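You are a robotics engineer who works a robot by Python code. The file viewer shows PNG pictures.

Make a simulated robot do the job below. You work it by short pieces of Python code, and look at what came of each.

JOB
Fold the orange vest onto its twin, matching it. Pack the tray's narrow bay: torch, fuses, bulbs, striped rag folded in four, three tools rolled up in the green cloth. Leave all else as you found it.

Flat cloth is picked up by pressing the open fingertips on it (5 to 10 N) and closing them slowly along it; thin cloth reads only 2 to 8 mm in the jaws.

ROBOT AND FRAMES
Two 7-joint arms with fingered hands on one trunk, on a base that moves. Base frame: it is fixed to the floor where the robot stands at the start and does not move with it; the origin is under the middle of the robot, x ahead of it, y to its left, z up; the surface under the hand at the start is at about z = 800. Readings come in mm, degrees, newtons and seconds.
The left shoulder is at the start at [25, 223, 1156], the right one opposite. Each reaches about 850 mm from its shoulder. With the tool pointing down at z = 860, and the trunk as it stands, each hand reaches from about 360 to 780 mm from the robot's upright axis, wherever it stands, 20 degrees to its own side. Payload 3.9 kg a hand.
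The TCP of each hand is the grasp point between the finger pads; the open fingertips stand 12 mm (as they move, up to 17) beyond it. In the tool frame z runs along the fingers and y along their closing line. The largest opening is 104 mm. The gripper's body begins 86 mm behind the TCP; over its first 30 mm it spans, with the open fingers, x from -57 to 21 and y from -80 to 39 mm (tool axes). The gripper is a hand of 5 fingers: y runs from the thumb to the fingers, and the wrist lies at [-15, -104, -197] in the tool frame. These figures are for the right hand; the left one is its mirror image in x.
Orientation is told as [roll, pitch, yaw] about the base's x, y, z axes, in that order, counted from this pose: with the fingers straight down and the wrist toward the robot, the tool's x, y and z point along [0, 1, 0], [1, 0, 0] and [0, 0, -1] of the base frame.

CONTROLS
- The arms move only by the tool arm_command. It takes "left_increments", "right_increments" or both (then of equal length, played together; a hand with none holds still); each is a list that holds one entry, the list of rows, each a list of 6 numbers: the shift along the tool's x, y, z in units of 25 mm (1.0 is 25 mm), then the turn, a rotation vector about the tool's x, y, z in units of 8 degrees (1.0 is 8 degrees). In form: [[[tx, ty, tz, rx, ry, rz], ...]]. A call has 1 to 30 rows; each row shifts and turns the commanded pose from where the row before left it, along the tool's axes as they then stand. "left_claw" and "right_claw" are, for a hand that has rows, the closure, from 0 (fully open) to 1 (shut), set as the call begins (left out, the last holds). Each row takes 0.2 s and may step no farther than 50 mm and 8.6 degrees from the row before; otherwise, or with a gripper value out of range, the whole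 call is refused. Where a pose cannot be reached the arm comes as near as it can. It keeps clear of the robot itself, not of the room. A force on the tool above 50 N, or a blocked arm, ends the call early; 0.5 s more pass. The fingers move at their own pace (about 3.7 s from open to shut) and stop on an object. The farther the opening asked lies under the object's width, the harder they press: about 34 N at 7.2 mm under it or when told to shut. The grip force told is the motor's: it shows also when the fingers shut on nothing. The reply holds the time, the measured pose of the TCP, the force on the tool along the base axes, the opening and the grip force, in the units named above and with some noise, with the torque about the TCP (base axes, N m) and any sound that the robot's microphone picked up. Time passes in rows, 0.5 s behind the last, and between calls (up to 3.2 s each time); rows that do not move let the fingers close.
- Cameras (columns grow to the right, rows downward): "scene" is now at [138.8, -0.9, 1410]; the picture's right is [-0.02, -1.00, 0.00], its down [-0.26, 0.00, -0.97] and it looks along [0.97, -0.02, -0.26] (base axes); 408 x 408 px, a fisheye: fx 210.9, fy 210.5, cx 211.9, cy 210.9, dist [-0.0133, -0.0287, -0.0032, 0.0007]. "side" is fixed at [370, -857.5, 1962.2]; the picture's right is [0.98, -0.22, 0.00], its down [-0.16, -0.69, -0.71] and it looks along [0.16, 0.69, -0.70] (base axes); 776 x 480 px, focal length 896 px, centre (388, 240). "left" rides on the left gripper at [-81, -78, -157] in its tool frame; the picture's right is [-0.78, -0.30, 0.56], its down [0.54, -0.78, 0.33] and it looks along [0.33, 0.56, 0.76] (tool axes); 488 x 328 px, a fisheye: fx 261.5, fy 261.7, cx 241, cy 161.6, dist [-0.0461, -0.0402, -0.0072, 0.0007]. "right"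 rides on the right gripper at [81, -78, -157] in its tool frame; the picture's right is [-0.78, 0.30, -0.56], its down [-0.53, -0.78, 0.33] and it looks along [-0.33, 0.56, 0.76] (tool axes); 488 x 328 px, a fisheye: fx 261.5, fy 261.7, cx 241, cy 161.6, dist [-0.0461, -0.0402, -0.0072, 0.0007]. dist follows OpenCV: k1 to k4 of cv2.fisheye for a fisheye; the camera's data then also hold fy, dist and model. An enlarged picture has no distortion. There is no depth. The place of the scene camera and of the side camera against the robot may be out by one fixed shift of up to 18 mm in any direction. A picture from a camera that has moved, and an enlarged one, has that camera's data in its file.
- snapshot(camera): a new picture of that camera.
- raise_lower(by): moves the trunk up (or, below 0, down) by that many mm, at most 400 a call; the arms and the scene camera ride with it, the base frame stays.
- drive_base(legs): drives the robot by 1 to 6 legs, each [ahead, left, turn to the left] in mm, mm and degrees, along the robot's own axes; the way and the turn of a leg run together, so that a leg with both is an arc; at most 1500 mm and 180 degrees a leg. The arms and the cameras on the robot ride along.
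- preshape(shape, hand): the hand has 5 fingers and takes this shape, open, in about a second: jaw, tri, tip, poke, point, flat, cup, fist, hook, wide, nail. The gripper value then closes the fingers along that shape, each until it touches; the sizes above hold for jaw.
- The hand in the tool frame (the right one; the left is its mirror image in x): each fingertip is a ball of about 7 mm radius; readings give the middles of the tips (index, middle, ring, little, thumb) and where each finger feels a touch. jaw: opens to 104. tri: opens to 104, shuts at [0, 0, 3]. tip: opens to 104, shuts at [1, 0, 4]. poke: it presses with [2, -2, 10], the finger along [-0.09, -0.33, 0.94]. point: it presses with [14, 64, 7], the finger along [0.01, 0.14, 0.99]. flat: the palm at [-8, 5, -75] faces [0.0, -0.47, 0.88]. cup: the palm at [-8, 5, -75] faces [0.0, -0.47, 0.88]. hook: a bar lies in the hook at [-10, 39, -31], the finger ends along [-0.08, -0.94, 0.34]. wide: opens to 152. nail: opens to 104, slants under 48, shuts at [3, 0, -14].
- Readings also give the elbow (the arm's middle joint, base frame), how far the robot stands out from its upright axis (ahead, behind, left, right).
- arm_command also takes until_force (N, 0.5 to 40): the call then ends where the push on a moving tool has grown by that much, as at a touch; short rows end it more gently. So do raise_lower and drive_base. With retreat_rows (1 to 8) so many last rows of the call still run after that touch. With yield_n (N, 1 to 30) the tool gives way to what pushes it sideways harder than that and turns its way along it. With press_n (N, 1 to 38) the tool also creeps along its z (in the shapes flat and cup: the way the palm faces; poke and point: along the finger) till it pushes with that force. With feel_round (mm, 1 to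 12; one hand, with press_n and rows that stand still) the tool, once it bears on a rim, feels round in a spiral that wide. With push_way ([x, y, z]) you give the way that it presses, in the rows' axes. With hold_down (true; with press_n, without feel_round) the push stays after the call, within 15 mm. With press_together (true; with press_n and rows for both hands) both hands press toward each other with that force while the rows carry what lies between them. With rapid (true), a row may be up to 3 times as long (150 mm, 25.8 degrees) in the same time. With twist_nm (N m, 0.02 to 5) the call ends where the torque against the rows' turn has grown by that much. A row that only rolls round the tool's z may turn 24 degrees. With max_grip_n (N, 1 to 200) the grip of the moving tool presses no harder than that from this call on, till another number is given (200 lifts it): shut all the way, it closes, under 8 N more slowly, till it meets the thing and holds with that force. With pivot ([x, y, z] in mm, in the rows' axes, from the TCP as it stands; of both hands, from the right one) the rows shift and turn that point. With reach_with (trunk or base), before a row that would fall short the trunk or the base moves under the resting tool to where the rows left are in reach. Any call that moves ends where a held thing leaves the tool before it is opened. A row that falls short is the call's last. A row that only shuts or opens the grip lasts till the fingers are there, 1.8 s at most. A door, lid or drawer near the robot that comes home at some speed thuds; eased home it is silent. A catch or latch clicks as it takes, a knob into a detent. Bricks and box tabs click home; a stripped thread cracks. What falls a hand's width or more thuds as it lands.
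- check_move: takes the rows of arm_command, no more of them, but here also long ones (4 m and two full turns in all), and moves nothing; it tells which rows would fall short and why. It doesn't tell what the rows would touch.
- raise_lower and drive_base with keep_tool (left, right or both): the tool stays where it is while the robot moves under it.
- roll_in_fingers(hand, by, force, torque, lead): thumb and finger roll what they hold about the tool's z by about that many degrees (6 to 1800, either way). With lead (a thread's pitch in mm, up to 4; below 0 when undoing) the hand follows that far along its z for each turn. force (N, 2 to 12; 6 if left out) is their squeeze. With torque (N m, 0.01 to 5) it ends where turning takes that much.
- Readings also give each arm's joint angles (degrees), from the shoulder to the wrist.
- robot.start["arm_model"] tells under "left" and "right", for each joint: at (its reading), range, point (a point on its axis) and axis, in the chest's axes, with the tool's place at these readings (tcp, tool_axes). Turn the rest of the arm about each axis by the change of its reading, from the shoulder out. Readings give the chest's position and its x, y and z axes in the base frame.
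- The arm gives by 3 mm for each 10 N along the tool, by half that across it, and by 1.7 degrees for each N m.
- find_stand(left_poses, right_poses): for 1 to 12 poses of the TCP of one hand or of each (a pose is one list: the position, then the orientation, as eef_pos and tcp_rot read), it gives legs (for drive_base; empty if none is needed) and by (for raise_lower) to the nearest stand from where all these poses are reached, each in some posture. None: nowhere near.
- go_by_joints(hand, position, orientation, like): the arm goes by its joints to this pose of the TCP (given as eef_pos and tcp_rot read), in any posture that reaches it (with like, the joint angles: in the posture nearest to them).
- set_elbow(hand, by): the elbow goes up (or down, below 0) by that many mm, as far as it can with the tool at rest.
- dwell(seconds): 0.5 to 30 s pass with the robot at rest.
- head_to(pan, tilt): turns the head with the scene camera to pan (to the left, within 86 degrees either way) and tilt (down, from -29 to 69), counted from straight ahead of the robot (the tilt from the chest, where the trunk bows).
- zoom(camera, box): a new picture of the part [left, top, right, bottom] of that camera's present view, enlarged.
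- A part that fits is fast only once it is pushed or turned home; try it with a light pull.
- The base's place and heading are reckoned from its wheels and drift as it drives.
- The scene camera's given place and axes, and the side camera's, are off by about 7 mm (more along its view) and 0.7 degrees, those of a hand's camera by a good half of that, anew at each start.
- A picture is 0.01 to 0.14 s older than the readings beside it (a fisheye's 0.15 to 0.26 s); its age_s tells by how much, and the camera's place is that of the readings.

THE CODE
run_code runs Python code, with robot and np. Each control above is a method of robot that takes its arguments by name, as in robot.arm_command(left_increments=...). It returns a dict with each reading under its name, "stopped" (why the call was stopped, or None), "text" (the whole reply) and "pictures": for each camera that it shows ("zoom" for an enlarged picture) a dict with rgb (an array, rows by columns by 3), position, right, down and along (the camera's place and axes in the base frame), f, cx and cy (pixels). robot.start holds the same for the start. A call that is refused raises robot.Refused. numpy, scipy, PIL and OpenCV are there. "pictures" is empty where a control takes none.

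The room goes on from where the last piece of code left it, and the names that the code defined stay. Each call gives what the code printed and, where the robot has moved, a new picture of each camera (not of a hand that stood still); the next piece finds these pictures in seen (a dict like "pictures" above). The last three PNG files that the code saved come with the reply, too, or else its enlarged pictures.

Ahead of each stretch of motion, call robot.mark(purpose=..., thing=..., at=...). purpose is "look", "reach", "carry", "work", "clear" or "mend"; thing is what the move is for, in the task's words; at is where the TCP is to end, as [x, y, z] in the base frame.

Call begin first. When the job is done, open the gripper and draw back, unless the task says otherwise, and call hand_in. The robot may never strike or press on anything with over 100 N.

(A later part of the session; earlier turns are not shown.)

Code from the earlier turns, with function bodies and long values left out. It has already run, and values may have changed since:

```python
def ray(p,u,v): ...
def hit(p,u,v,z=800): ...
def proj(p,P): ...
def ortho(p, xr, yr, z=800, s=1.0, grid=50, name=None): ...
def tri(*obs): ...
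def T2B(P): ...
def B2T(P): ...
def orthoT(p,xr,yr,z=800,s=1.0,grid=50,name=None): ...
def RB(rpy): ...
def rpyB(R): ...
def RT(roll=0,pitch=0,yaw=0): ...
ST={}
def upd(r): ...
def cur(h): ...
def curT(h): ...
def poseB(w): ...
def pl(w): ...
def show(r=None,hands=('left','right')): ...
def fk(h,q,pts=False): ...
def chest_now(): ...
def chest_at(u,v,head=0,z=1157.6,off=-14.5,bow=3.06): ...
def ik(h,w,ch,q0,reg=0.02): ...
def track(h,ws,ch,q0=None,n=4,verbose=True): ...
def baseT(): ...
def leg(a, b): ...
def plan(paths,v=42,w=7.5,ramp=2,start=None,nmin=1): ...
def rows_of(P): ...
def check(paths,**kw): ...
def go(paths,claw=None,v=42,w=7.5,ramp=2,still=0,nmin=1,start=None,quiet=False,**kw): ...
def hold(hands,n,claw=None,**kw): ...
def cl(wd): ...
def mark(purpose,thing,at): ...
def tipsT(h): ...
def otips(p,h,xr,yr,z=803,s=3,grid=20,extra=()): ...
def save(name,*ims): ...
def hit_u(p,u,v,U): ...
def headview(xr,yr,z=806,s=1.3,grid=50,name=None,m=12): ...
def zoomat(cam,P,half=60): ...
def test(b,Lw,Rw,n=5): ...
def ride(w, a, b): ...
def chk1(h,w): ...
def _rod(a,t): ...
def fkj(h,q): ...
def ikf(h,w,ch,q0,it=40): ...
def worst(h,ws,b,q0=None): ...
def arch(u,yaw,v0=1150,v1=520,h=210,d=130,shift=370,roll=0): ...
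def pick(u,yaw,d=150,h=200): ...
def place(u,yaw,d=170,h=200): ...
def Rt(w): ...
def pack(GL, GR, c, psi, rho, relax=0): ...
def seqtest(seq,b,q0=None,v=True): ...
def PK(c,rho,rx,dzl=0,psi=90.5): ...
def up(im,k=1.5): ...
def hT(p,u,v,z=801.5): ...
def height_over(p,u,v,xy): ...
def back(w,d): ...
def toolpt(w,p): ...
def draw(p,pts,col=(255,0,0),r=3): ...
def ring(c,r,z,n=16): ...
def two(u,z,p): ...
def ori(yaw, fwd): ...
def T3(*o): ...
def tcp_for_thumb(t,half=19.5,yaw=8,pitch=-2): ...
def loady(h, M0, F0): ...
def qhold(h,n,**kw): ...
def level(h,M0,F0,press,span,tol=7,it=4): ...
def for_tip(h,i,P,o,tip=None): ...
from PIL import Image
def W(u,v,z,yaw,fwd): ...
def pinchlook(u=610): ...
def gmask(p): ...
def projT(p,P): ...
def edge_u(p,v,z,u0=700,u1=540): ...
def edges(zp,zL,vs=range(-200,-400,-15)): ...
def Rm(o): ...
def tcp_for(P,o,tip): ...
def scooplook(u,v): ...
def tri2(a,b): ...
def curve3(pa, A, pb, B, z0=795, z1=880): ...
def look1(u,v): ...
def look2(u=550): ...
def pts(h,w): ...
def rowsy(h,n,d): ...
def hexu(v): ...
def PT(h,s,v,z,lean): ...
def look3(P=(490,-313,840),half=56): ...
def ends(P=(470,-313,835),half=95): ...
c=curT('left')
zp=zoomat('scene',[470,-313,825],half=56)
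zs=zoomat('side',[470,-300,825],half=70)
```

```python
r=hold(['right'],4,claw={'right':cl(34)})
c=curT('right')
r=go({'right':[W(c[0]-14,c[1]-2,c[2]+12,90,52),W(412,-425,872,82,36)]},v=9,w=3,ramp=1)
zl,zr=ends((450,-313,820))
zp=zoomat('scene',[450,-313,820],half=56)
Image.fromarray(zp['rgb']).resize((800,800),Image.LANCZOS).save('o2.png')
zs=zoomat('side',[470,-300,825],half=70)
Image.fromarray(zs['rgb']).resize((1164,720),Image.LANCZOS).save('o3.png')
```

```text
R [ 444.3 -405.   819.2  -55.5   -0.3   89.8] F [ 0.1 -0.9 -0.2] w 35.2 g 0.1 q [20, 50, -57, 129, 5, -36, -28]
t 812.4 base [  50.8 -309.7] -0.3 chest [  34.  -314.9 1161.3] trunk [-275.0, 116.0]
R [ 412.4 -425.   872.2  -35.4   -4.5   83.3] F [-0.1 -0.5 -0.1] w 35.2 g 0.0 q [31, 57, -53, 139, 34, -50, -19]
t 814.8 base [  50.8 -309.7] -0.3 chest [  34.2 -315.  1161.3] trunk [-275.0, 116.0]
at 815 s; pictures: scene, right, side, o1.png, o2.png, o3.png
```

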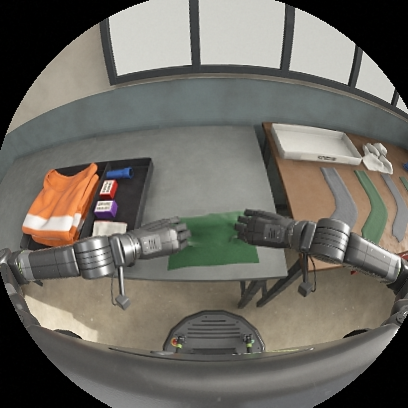

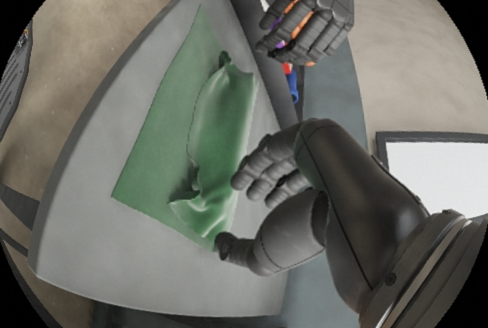

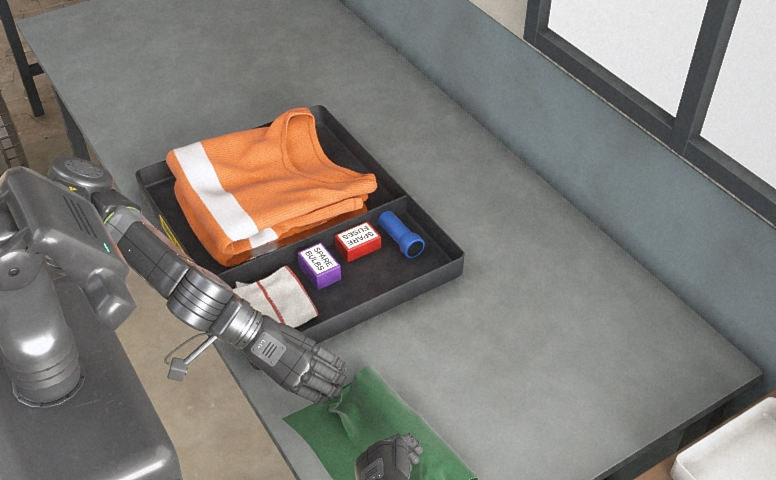

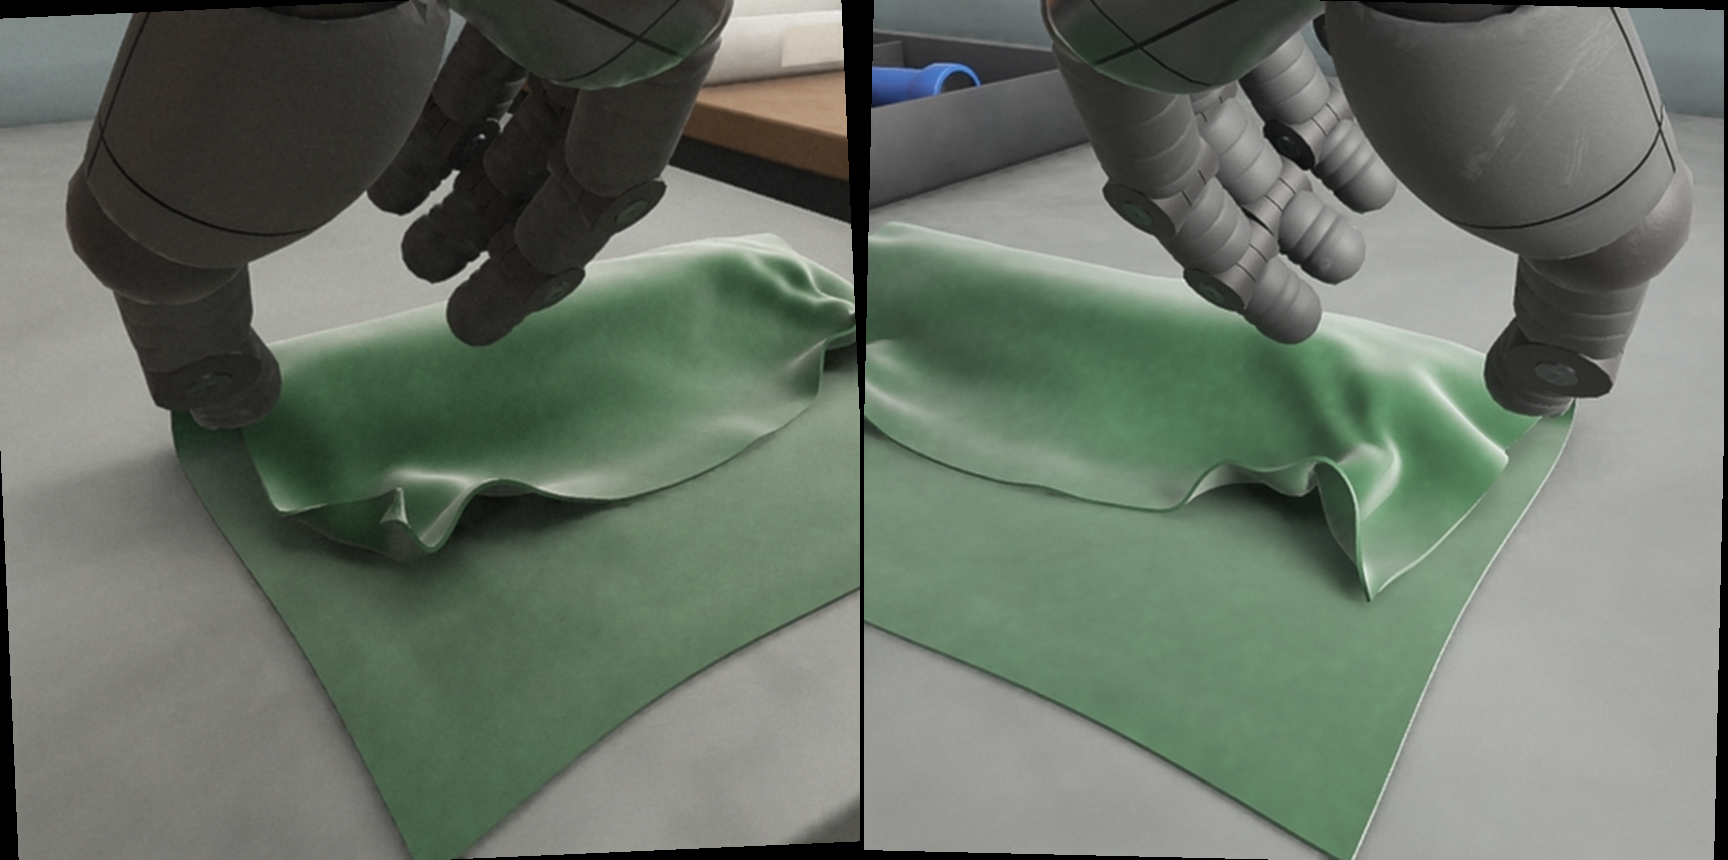

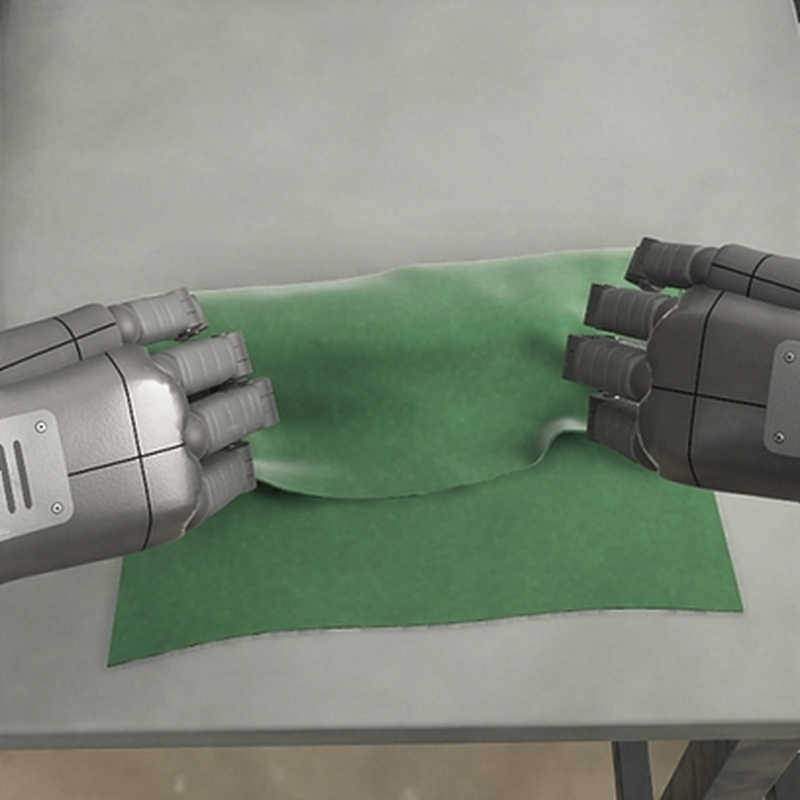

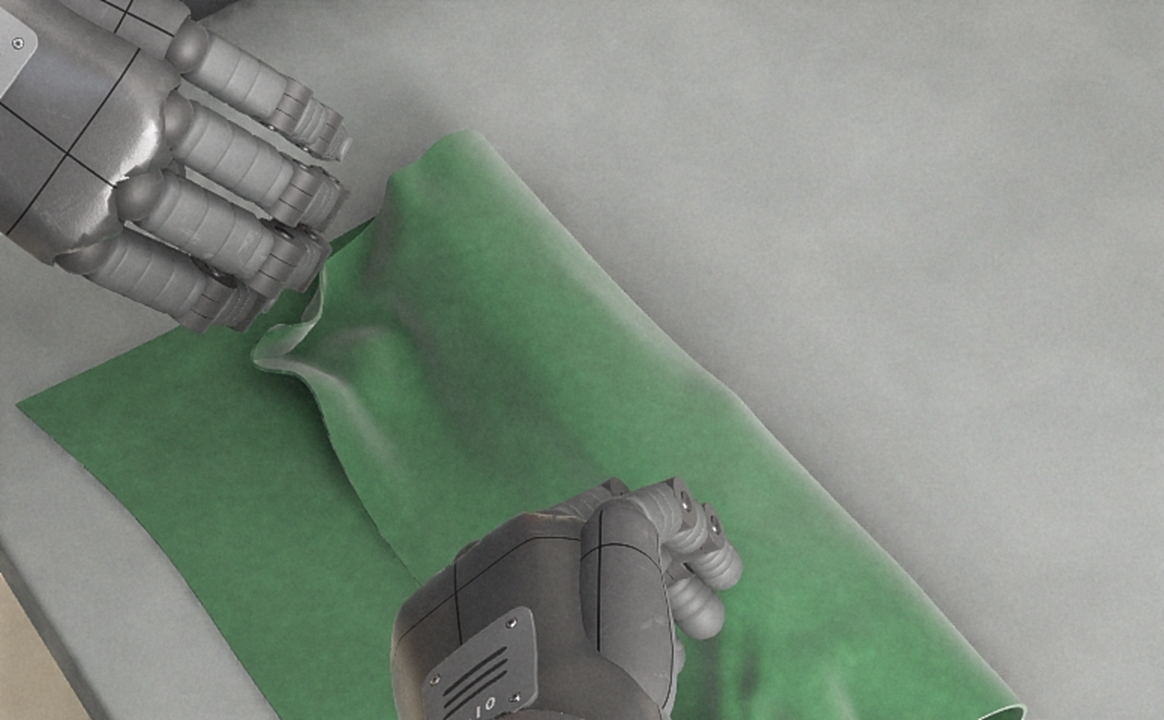

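```python
mark('reach','tools in the green cloth',[491,-336,815])
r=upd(robot.drive_base(legs=[[-44,0,0]])); show(r)
PL=[W(368,-180,878,-80,36),W(388,-148,878,-78,36)]
PR=[[430,-390,885,-15,-2,48],[491,-336,862,0,0,10]]
c=check({'left':PL,'right':PR})
r=go({'left':PL,'right':PR},claw={'right':cl(60)},v=30)
zr=zoomat('right',[470,-310,820],half=125)
a=otips(zr,'right',(380,560),(-450,-180),z=815,s=3.5)
save('o1.png',a,up(zr['rgb'],1.3))
def upright(p,n=860):
    zv=np.array([0,0,1.]); a=np.degrees(np.arctan2(np.dot(zv,p['right']),-np.dot(zv,p['down'])))
    return np.array(Image.fromarray(p['rgb']).resize((n,n),Image.LANCZOS).rotate(a,Image.BICUBIC))
zl=zoomat('left',[460,-290,820],half=70)
zp=zoomat('scene',[450,-313,820],half=50)
save('o2.png',upright(zl),up(zp['rgb'],860/408))
```

```text
L [ 347.2 -211.6  872.    35.4   -6.1  -81.9] F [ 0.3 -0.2  0.3] w 35.0 g 0.0 q [45, 62, -74, 143, 21, -46, 0]
R [ 366.4 -424.7  872.3  -35.5   -4.5   83.3] F [-0.1 -0.2  0. ] w 35.2 g 0.1 q [31, 57, -53, 139, 34, -50, -19]
t 816.3 base [   6.3 -311.8] -0.2 chest [ -11.7 -314.9 1161.3] trunk [-276.0, 115.0]
13 rows; every row is in reach
left fingertips at the last pose, as now bent (base frame): [[425.0, -41.0, 874.0], [437.0, -33.0, 884.0], [445.0, -26.0, 896.0], [451.0, -24.0, 915.0], [405.0, 5.0, 872.0]]
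right fingertips at the last pose, as now bent (base frame): [[591.0, -146.0, 858.0], [599.0, -161.0, 858.0], [608.0, -175.0, 861.0], [616.0, -188.0, 873.0], [551.0, -174.0, 859.0]]
L [ 388.6 -147.4  877.4   35.1   -6.9  -80.3] F [ 0.4 -0.3  0.4] w 35.0 g 0.2 q [50, 73, -74, 136, 36, -31, -9]
R [ 492.  -335.3  861.8    0.     0.1   10.2] F [0.1 0.1 0.5] w 58.7 g 0.1 q [42, 12, -47, 106, 15, -94, 41]
t 820.0 base [   6.3 -311.8] -0.2 chest [  -9.7 -313.4 1161.3] trunk [-276.0, 115.0]
at 820 s; pictures: scene, right, left, side, o1.png, o2.png
```

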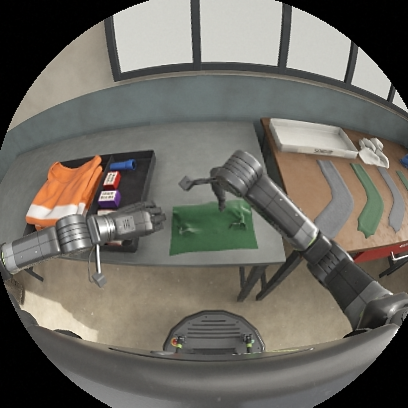

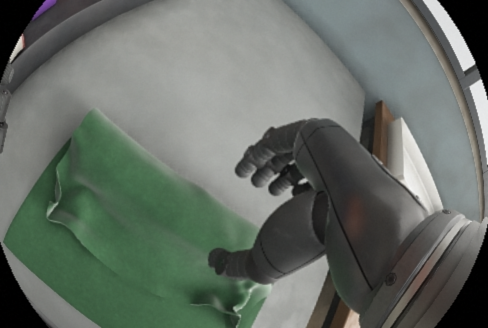

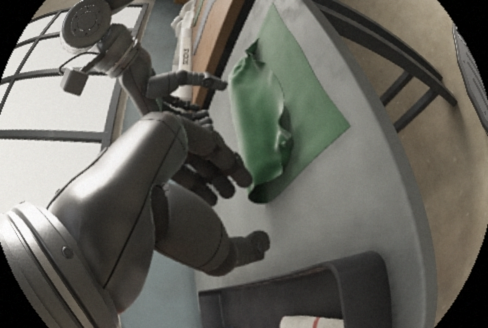

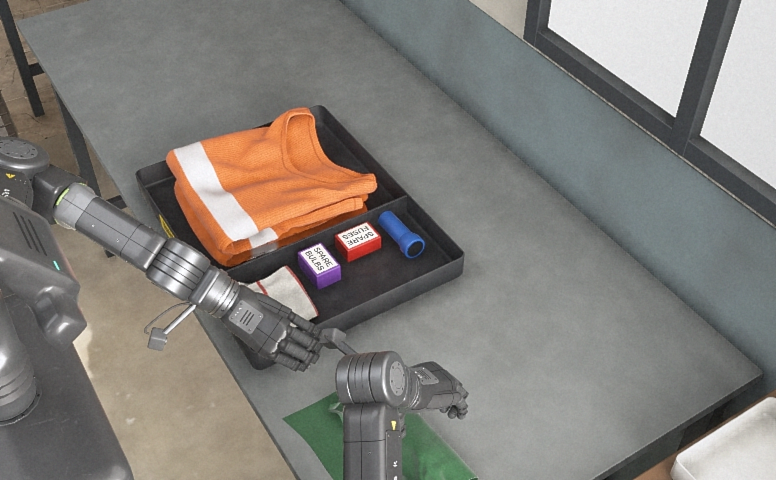

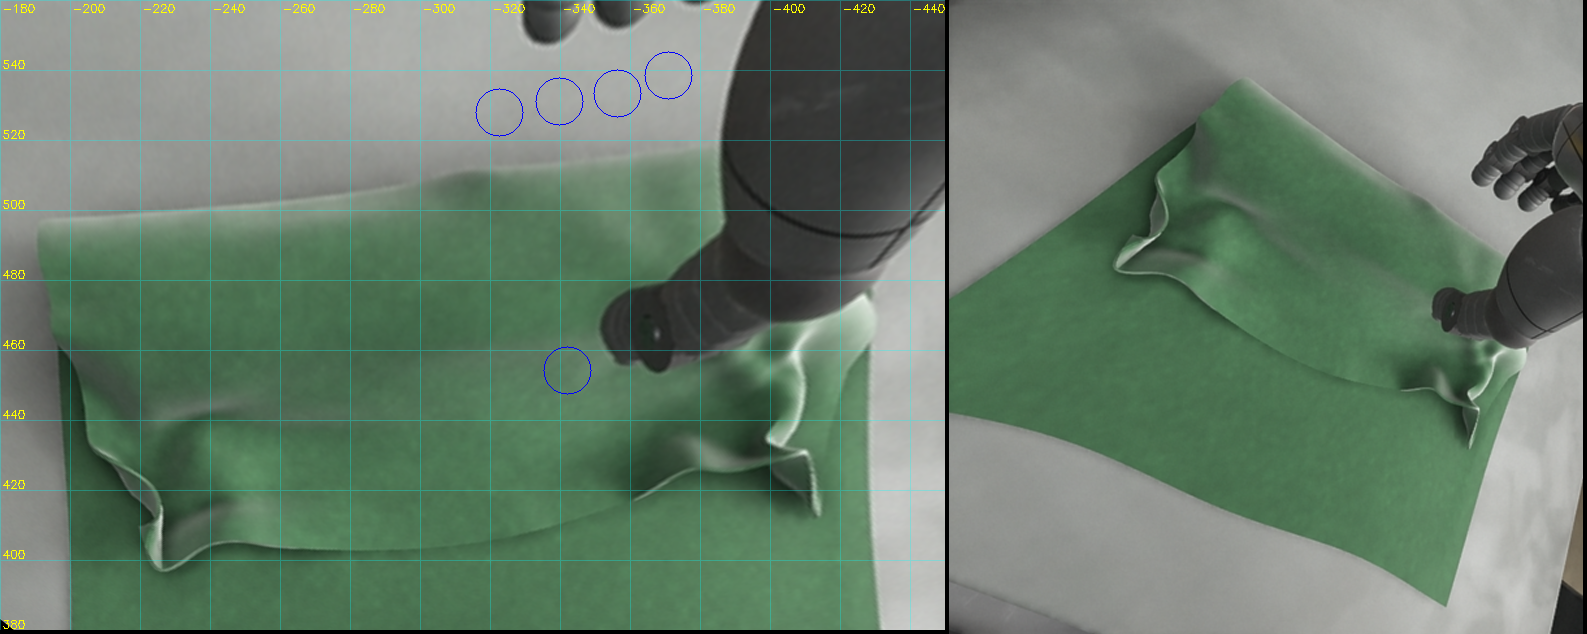

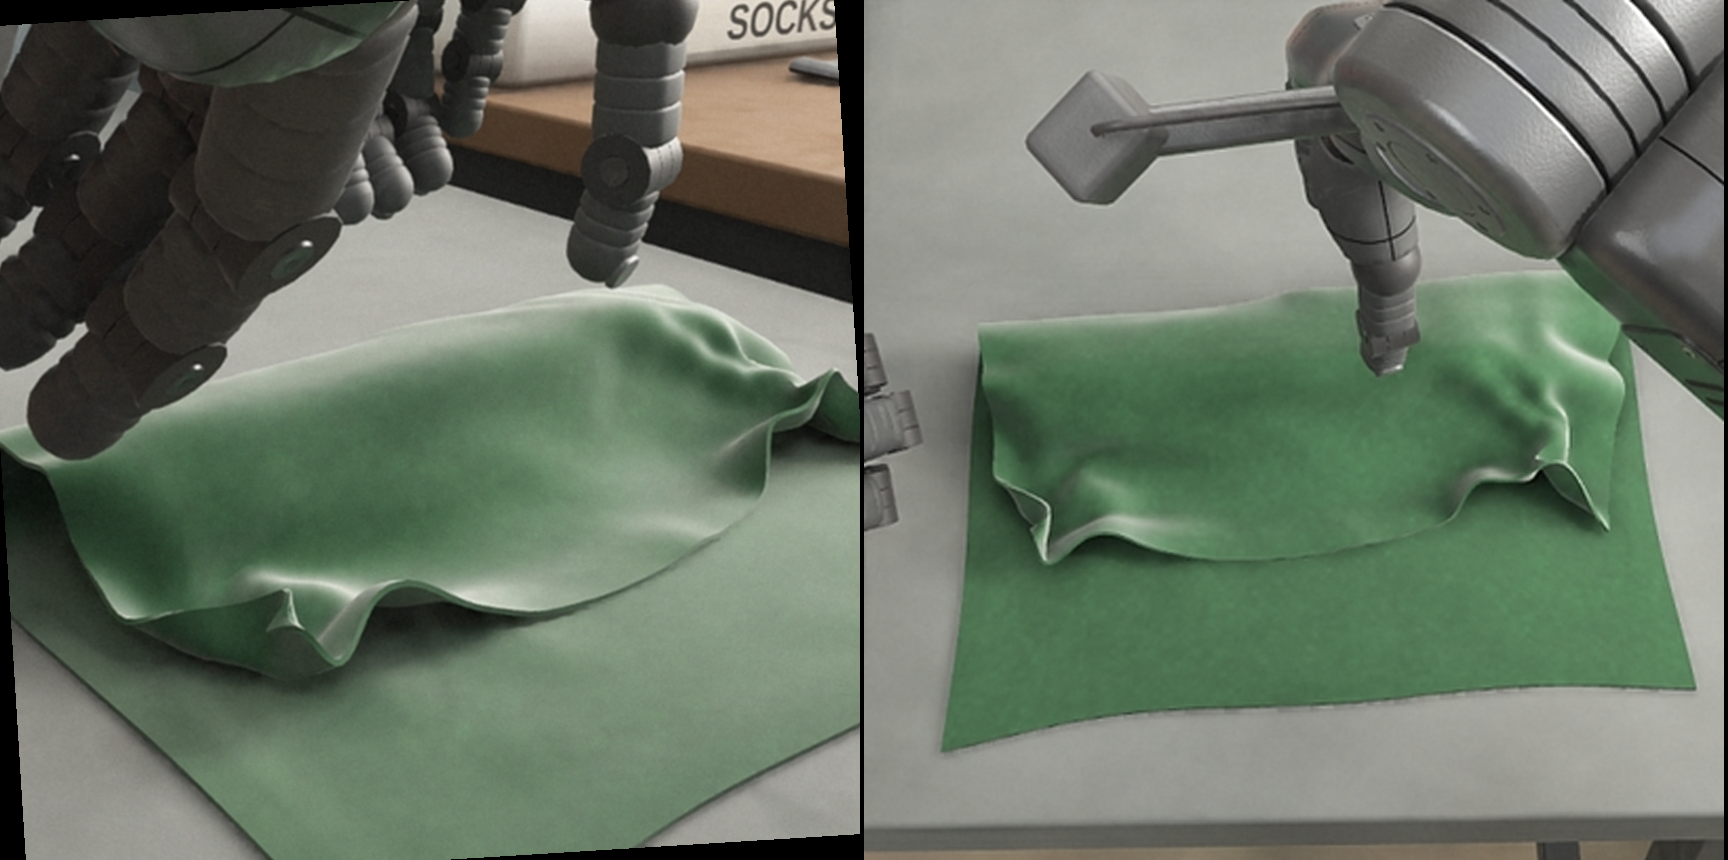

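```python
r=go({'right':[[489,-337,838,0,0,10]]},v=12,ramp=1)
r=go({'right':[[489,-337,815.3,0,0,10]]},v=4,ramp=0,until_force=2.5)
def lookK(P=(465,-300,820)):
    zr=zoomat('right',list(P),half=125)
    zl=zoomat('left',[P[0]-8,P[1],P[2]],half=62)
    zp=zoomat('scene',[P[0]-15,-313,P[2]],half=50)
    save('o1.png',upright(zl),up(zr['rgb'],860/488))
    zs=zoomat('side',[P[0],-330,P[2]],half=60)
    save('o2.png',up(zp['rgb'],700/408),np.array(Image.fromarray(zs['rgb']).resize((1132,700),Image.LANCZOS)))
lookK()
```

```text
R [ 488.6 -338.   838.    -0.     0.1    9.7] F [0.  0.  0.4] w 58.7 g 0.0 q [40, 13, -48, 105, 13, -91, 42]
t 821.1 base [   6.3 -311.8] -0.2 chest [  -9.8 -313.5 1161.3] trunk [-276.0, 115.0]
R [ 489.3 -336.2  815.1   -0.2   -0.3   10.2] F [0.  0.  0.4] w 58.7 g 0.0 q [38, 13, -49, 103, 11, -87, 42]
t 822.8 base [   6.3 -311.8] -0.2 chest [  -9.8 -313.5 1161.3] trunk [-276.0, 115.0]
at 823 s; pictures: scene, right, side, o1.png, o2.png
```

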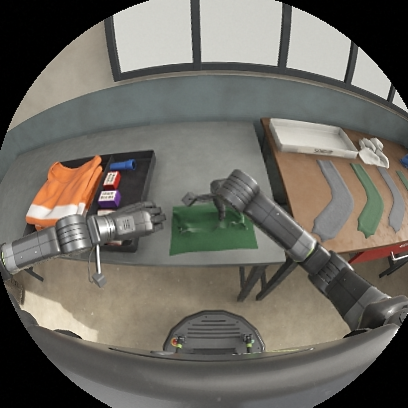

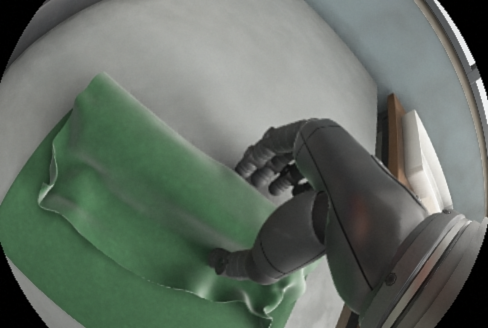

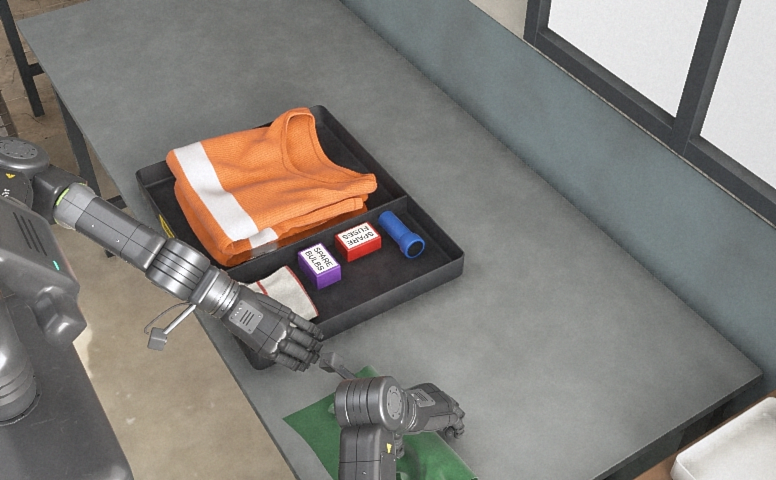

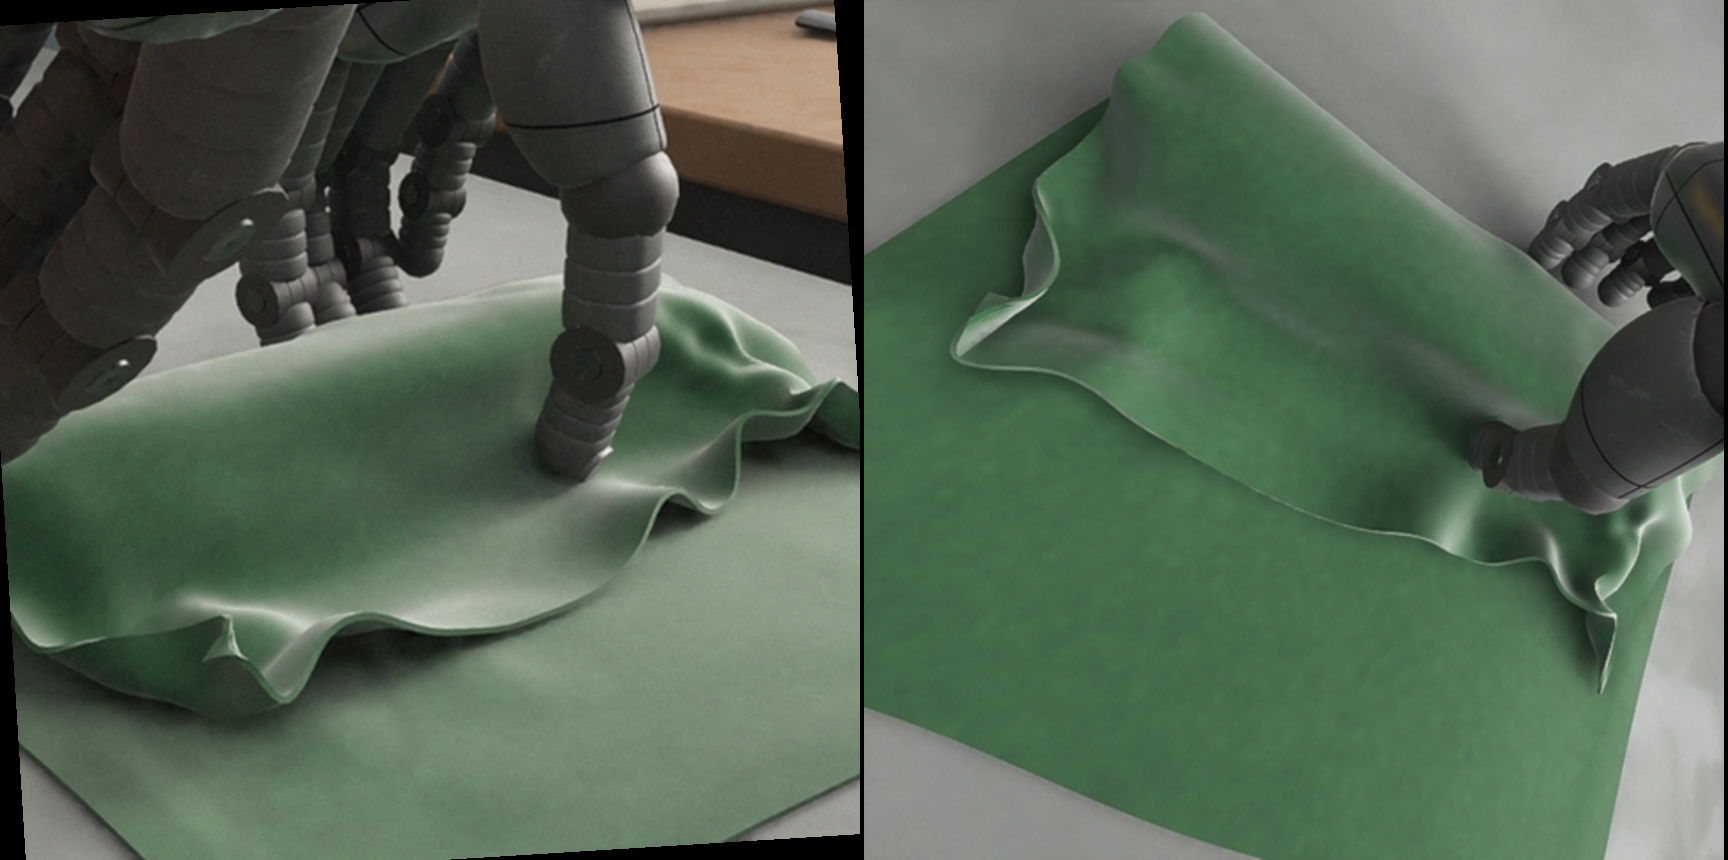

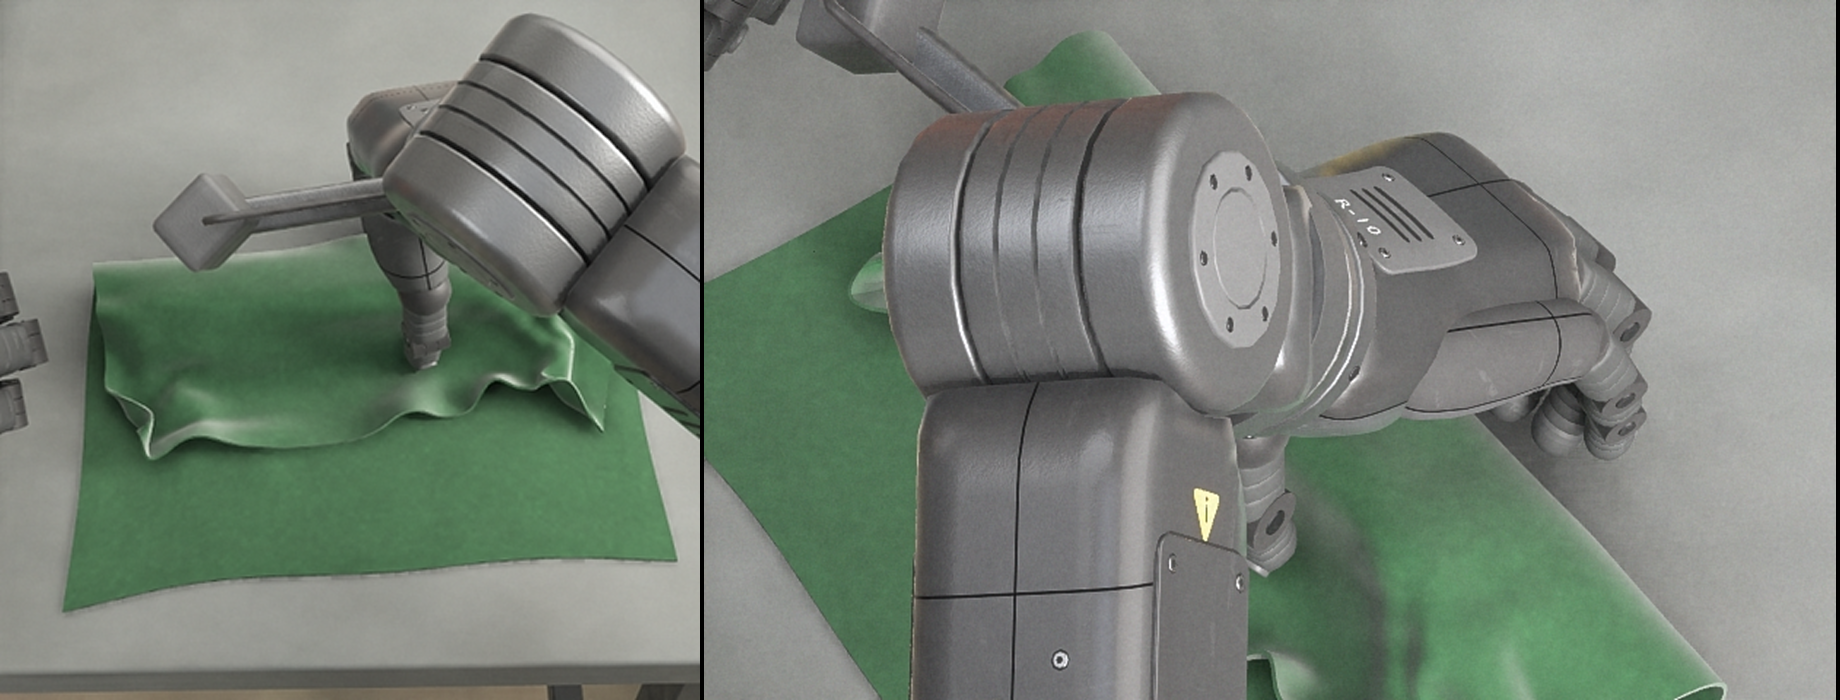

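```python
r=hold(['right'],6,claw={'right':1.0},max_grip_n=15)
print(ST['right_fingertips'],ST['right_touch'])
F0=np.array(ST['right_wrist_force'])
lookK()
```

```text
R [ 488.7 -336.4  816.1   -0.2    0.    10.3] F [ 0.3 -0.2  3. ] w 25.5 g 15.2 q [38, 13, -49, 103, 12, -87, 42]
t 826.9 base [   6.3 -311.8] -0.2 chest [ -10.  -313.5 1161.3] trunk [-276.0, 115.0]
[[5.1, 12.5, 4.7], [-10.5, 9.9, 6.4], [-28.3, 8.5, 1.3], [-42.5, 4.4, -13.0], [3.4, -43.8, 2.9]] [None, None, None, None, [0.6, -35.7, 4.4]]
at 827 s; pictures: scene, right, side, o1.png, o2.png
```

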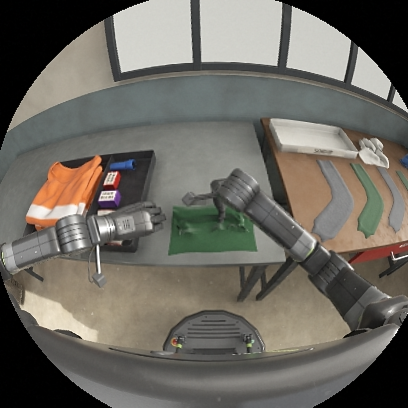

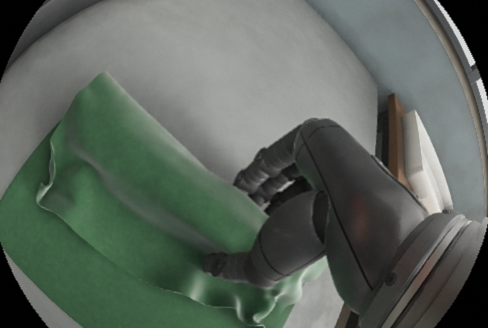

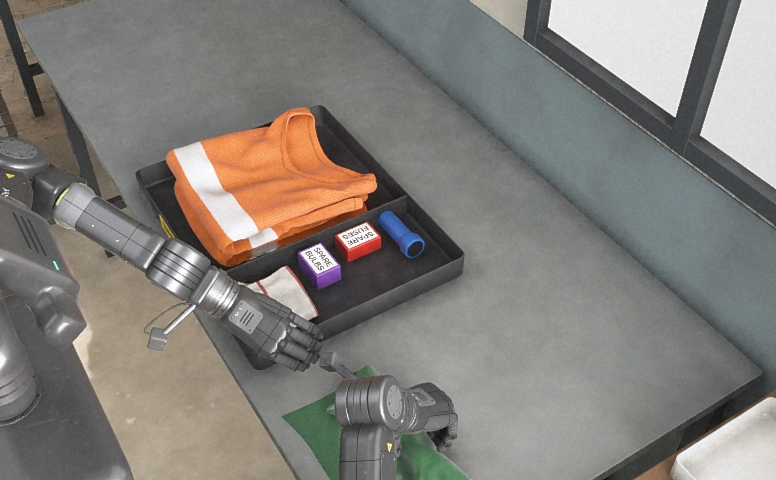

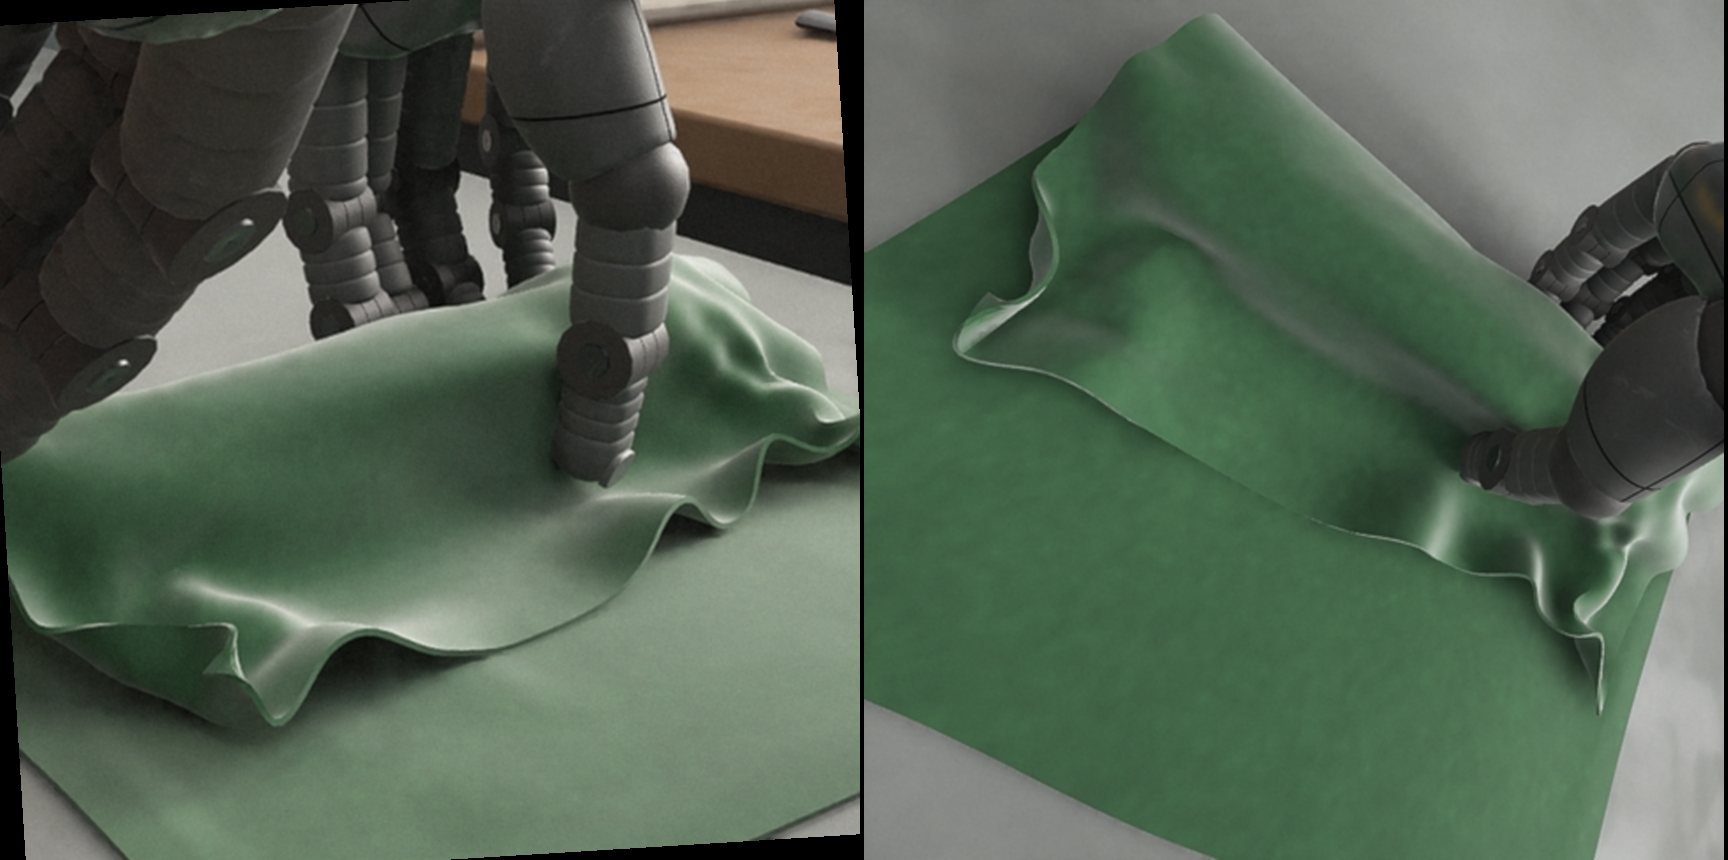

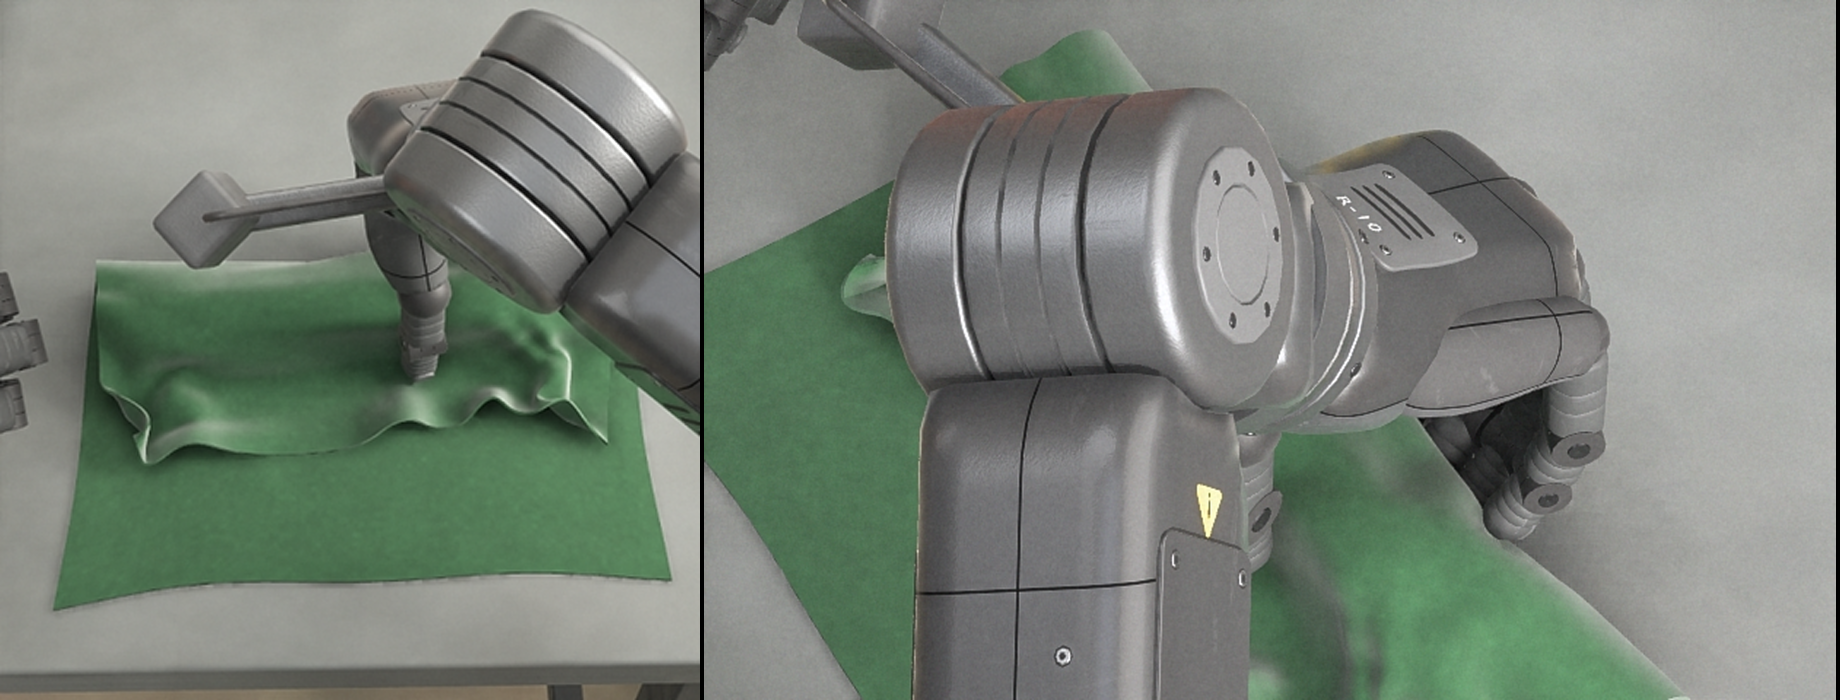

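```python
zs=zoomat('side',[480,-420,815],half=28)
Image.fromarray(np.clip(255*(zs['rgb']/255.)**0.7,0,255).astype(np.uint8)).resize((1164,720),Image.LANCZOS).save('o1.png')
zl=zoomat('left',[470,-205,815],half=40)
zp=zoomat('scene',[480,-330,820],half=40)
save('o2.png',upright(zl),up(zp['rgb'],860/408))
zr=zoomat('right',[470,-310,820],half=125)
a=otips(zr,'right',(380,560),(-450,-180),z=820,s=4)
save('o3.png',a)
```

```text
at 827 s; pictures: o1.png, o2.png, o3.png
```

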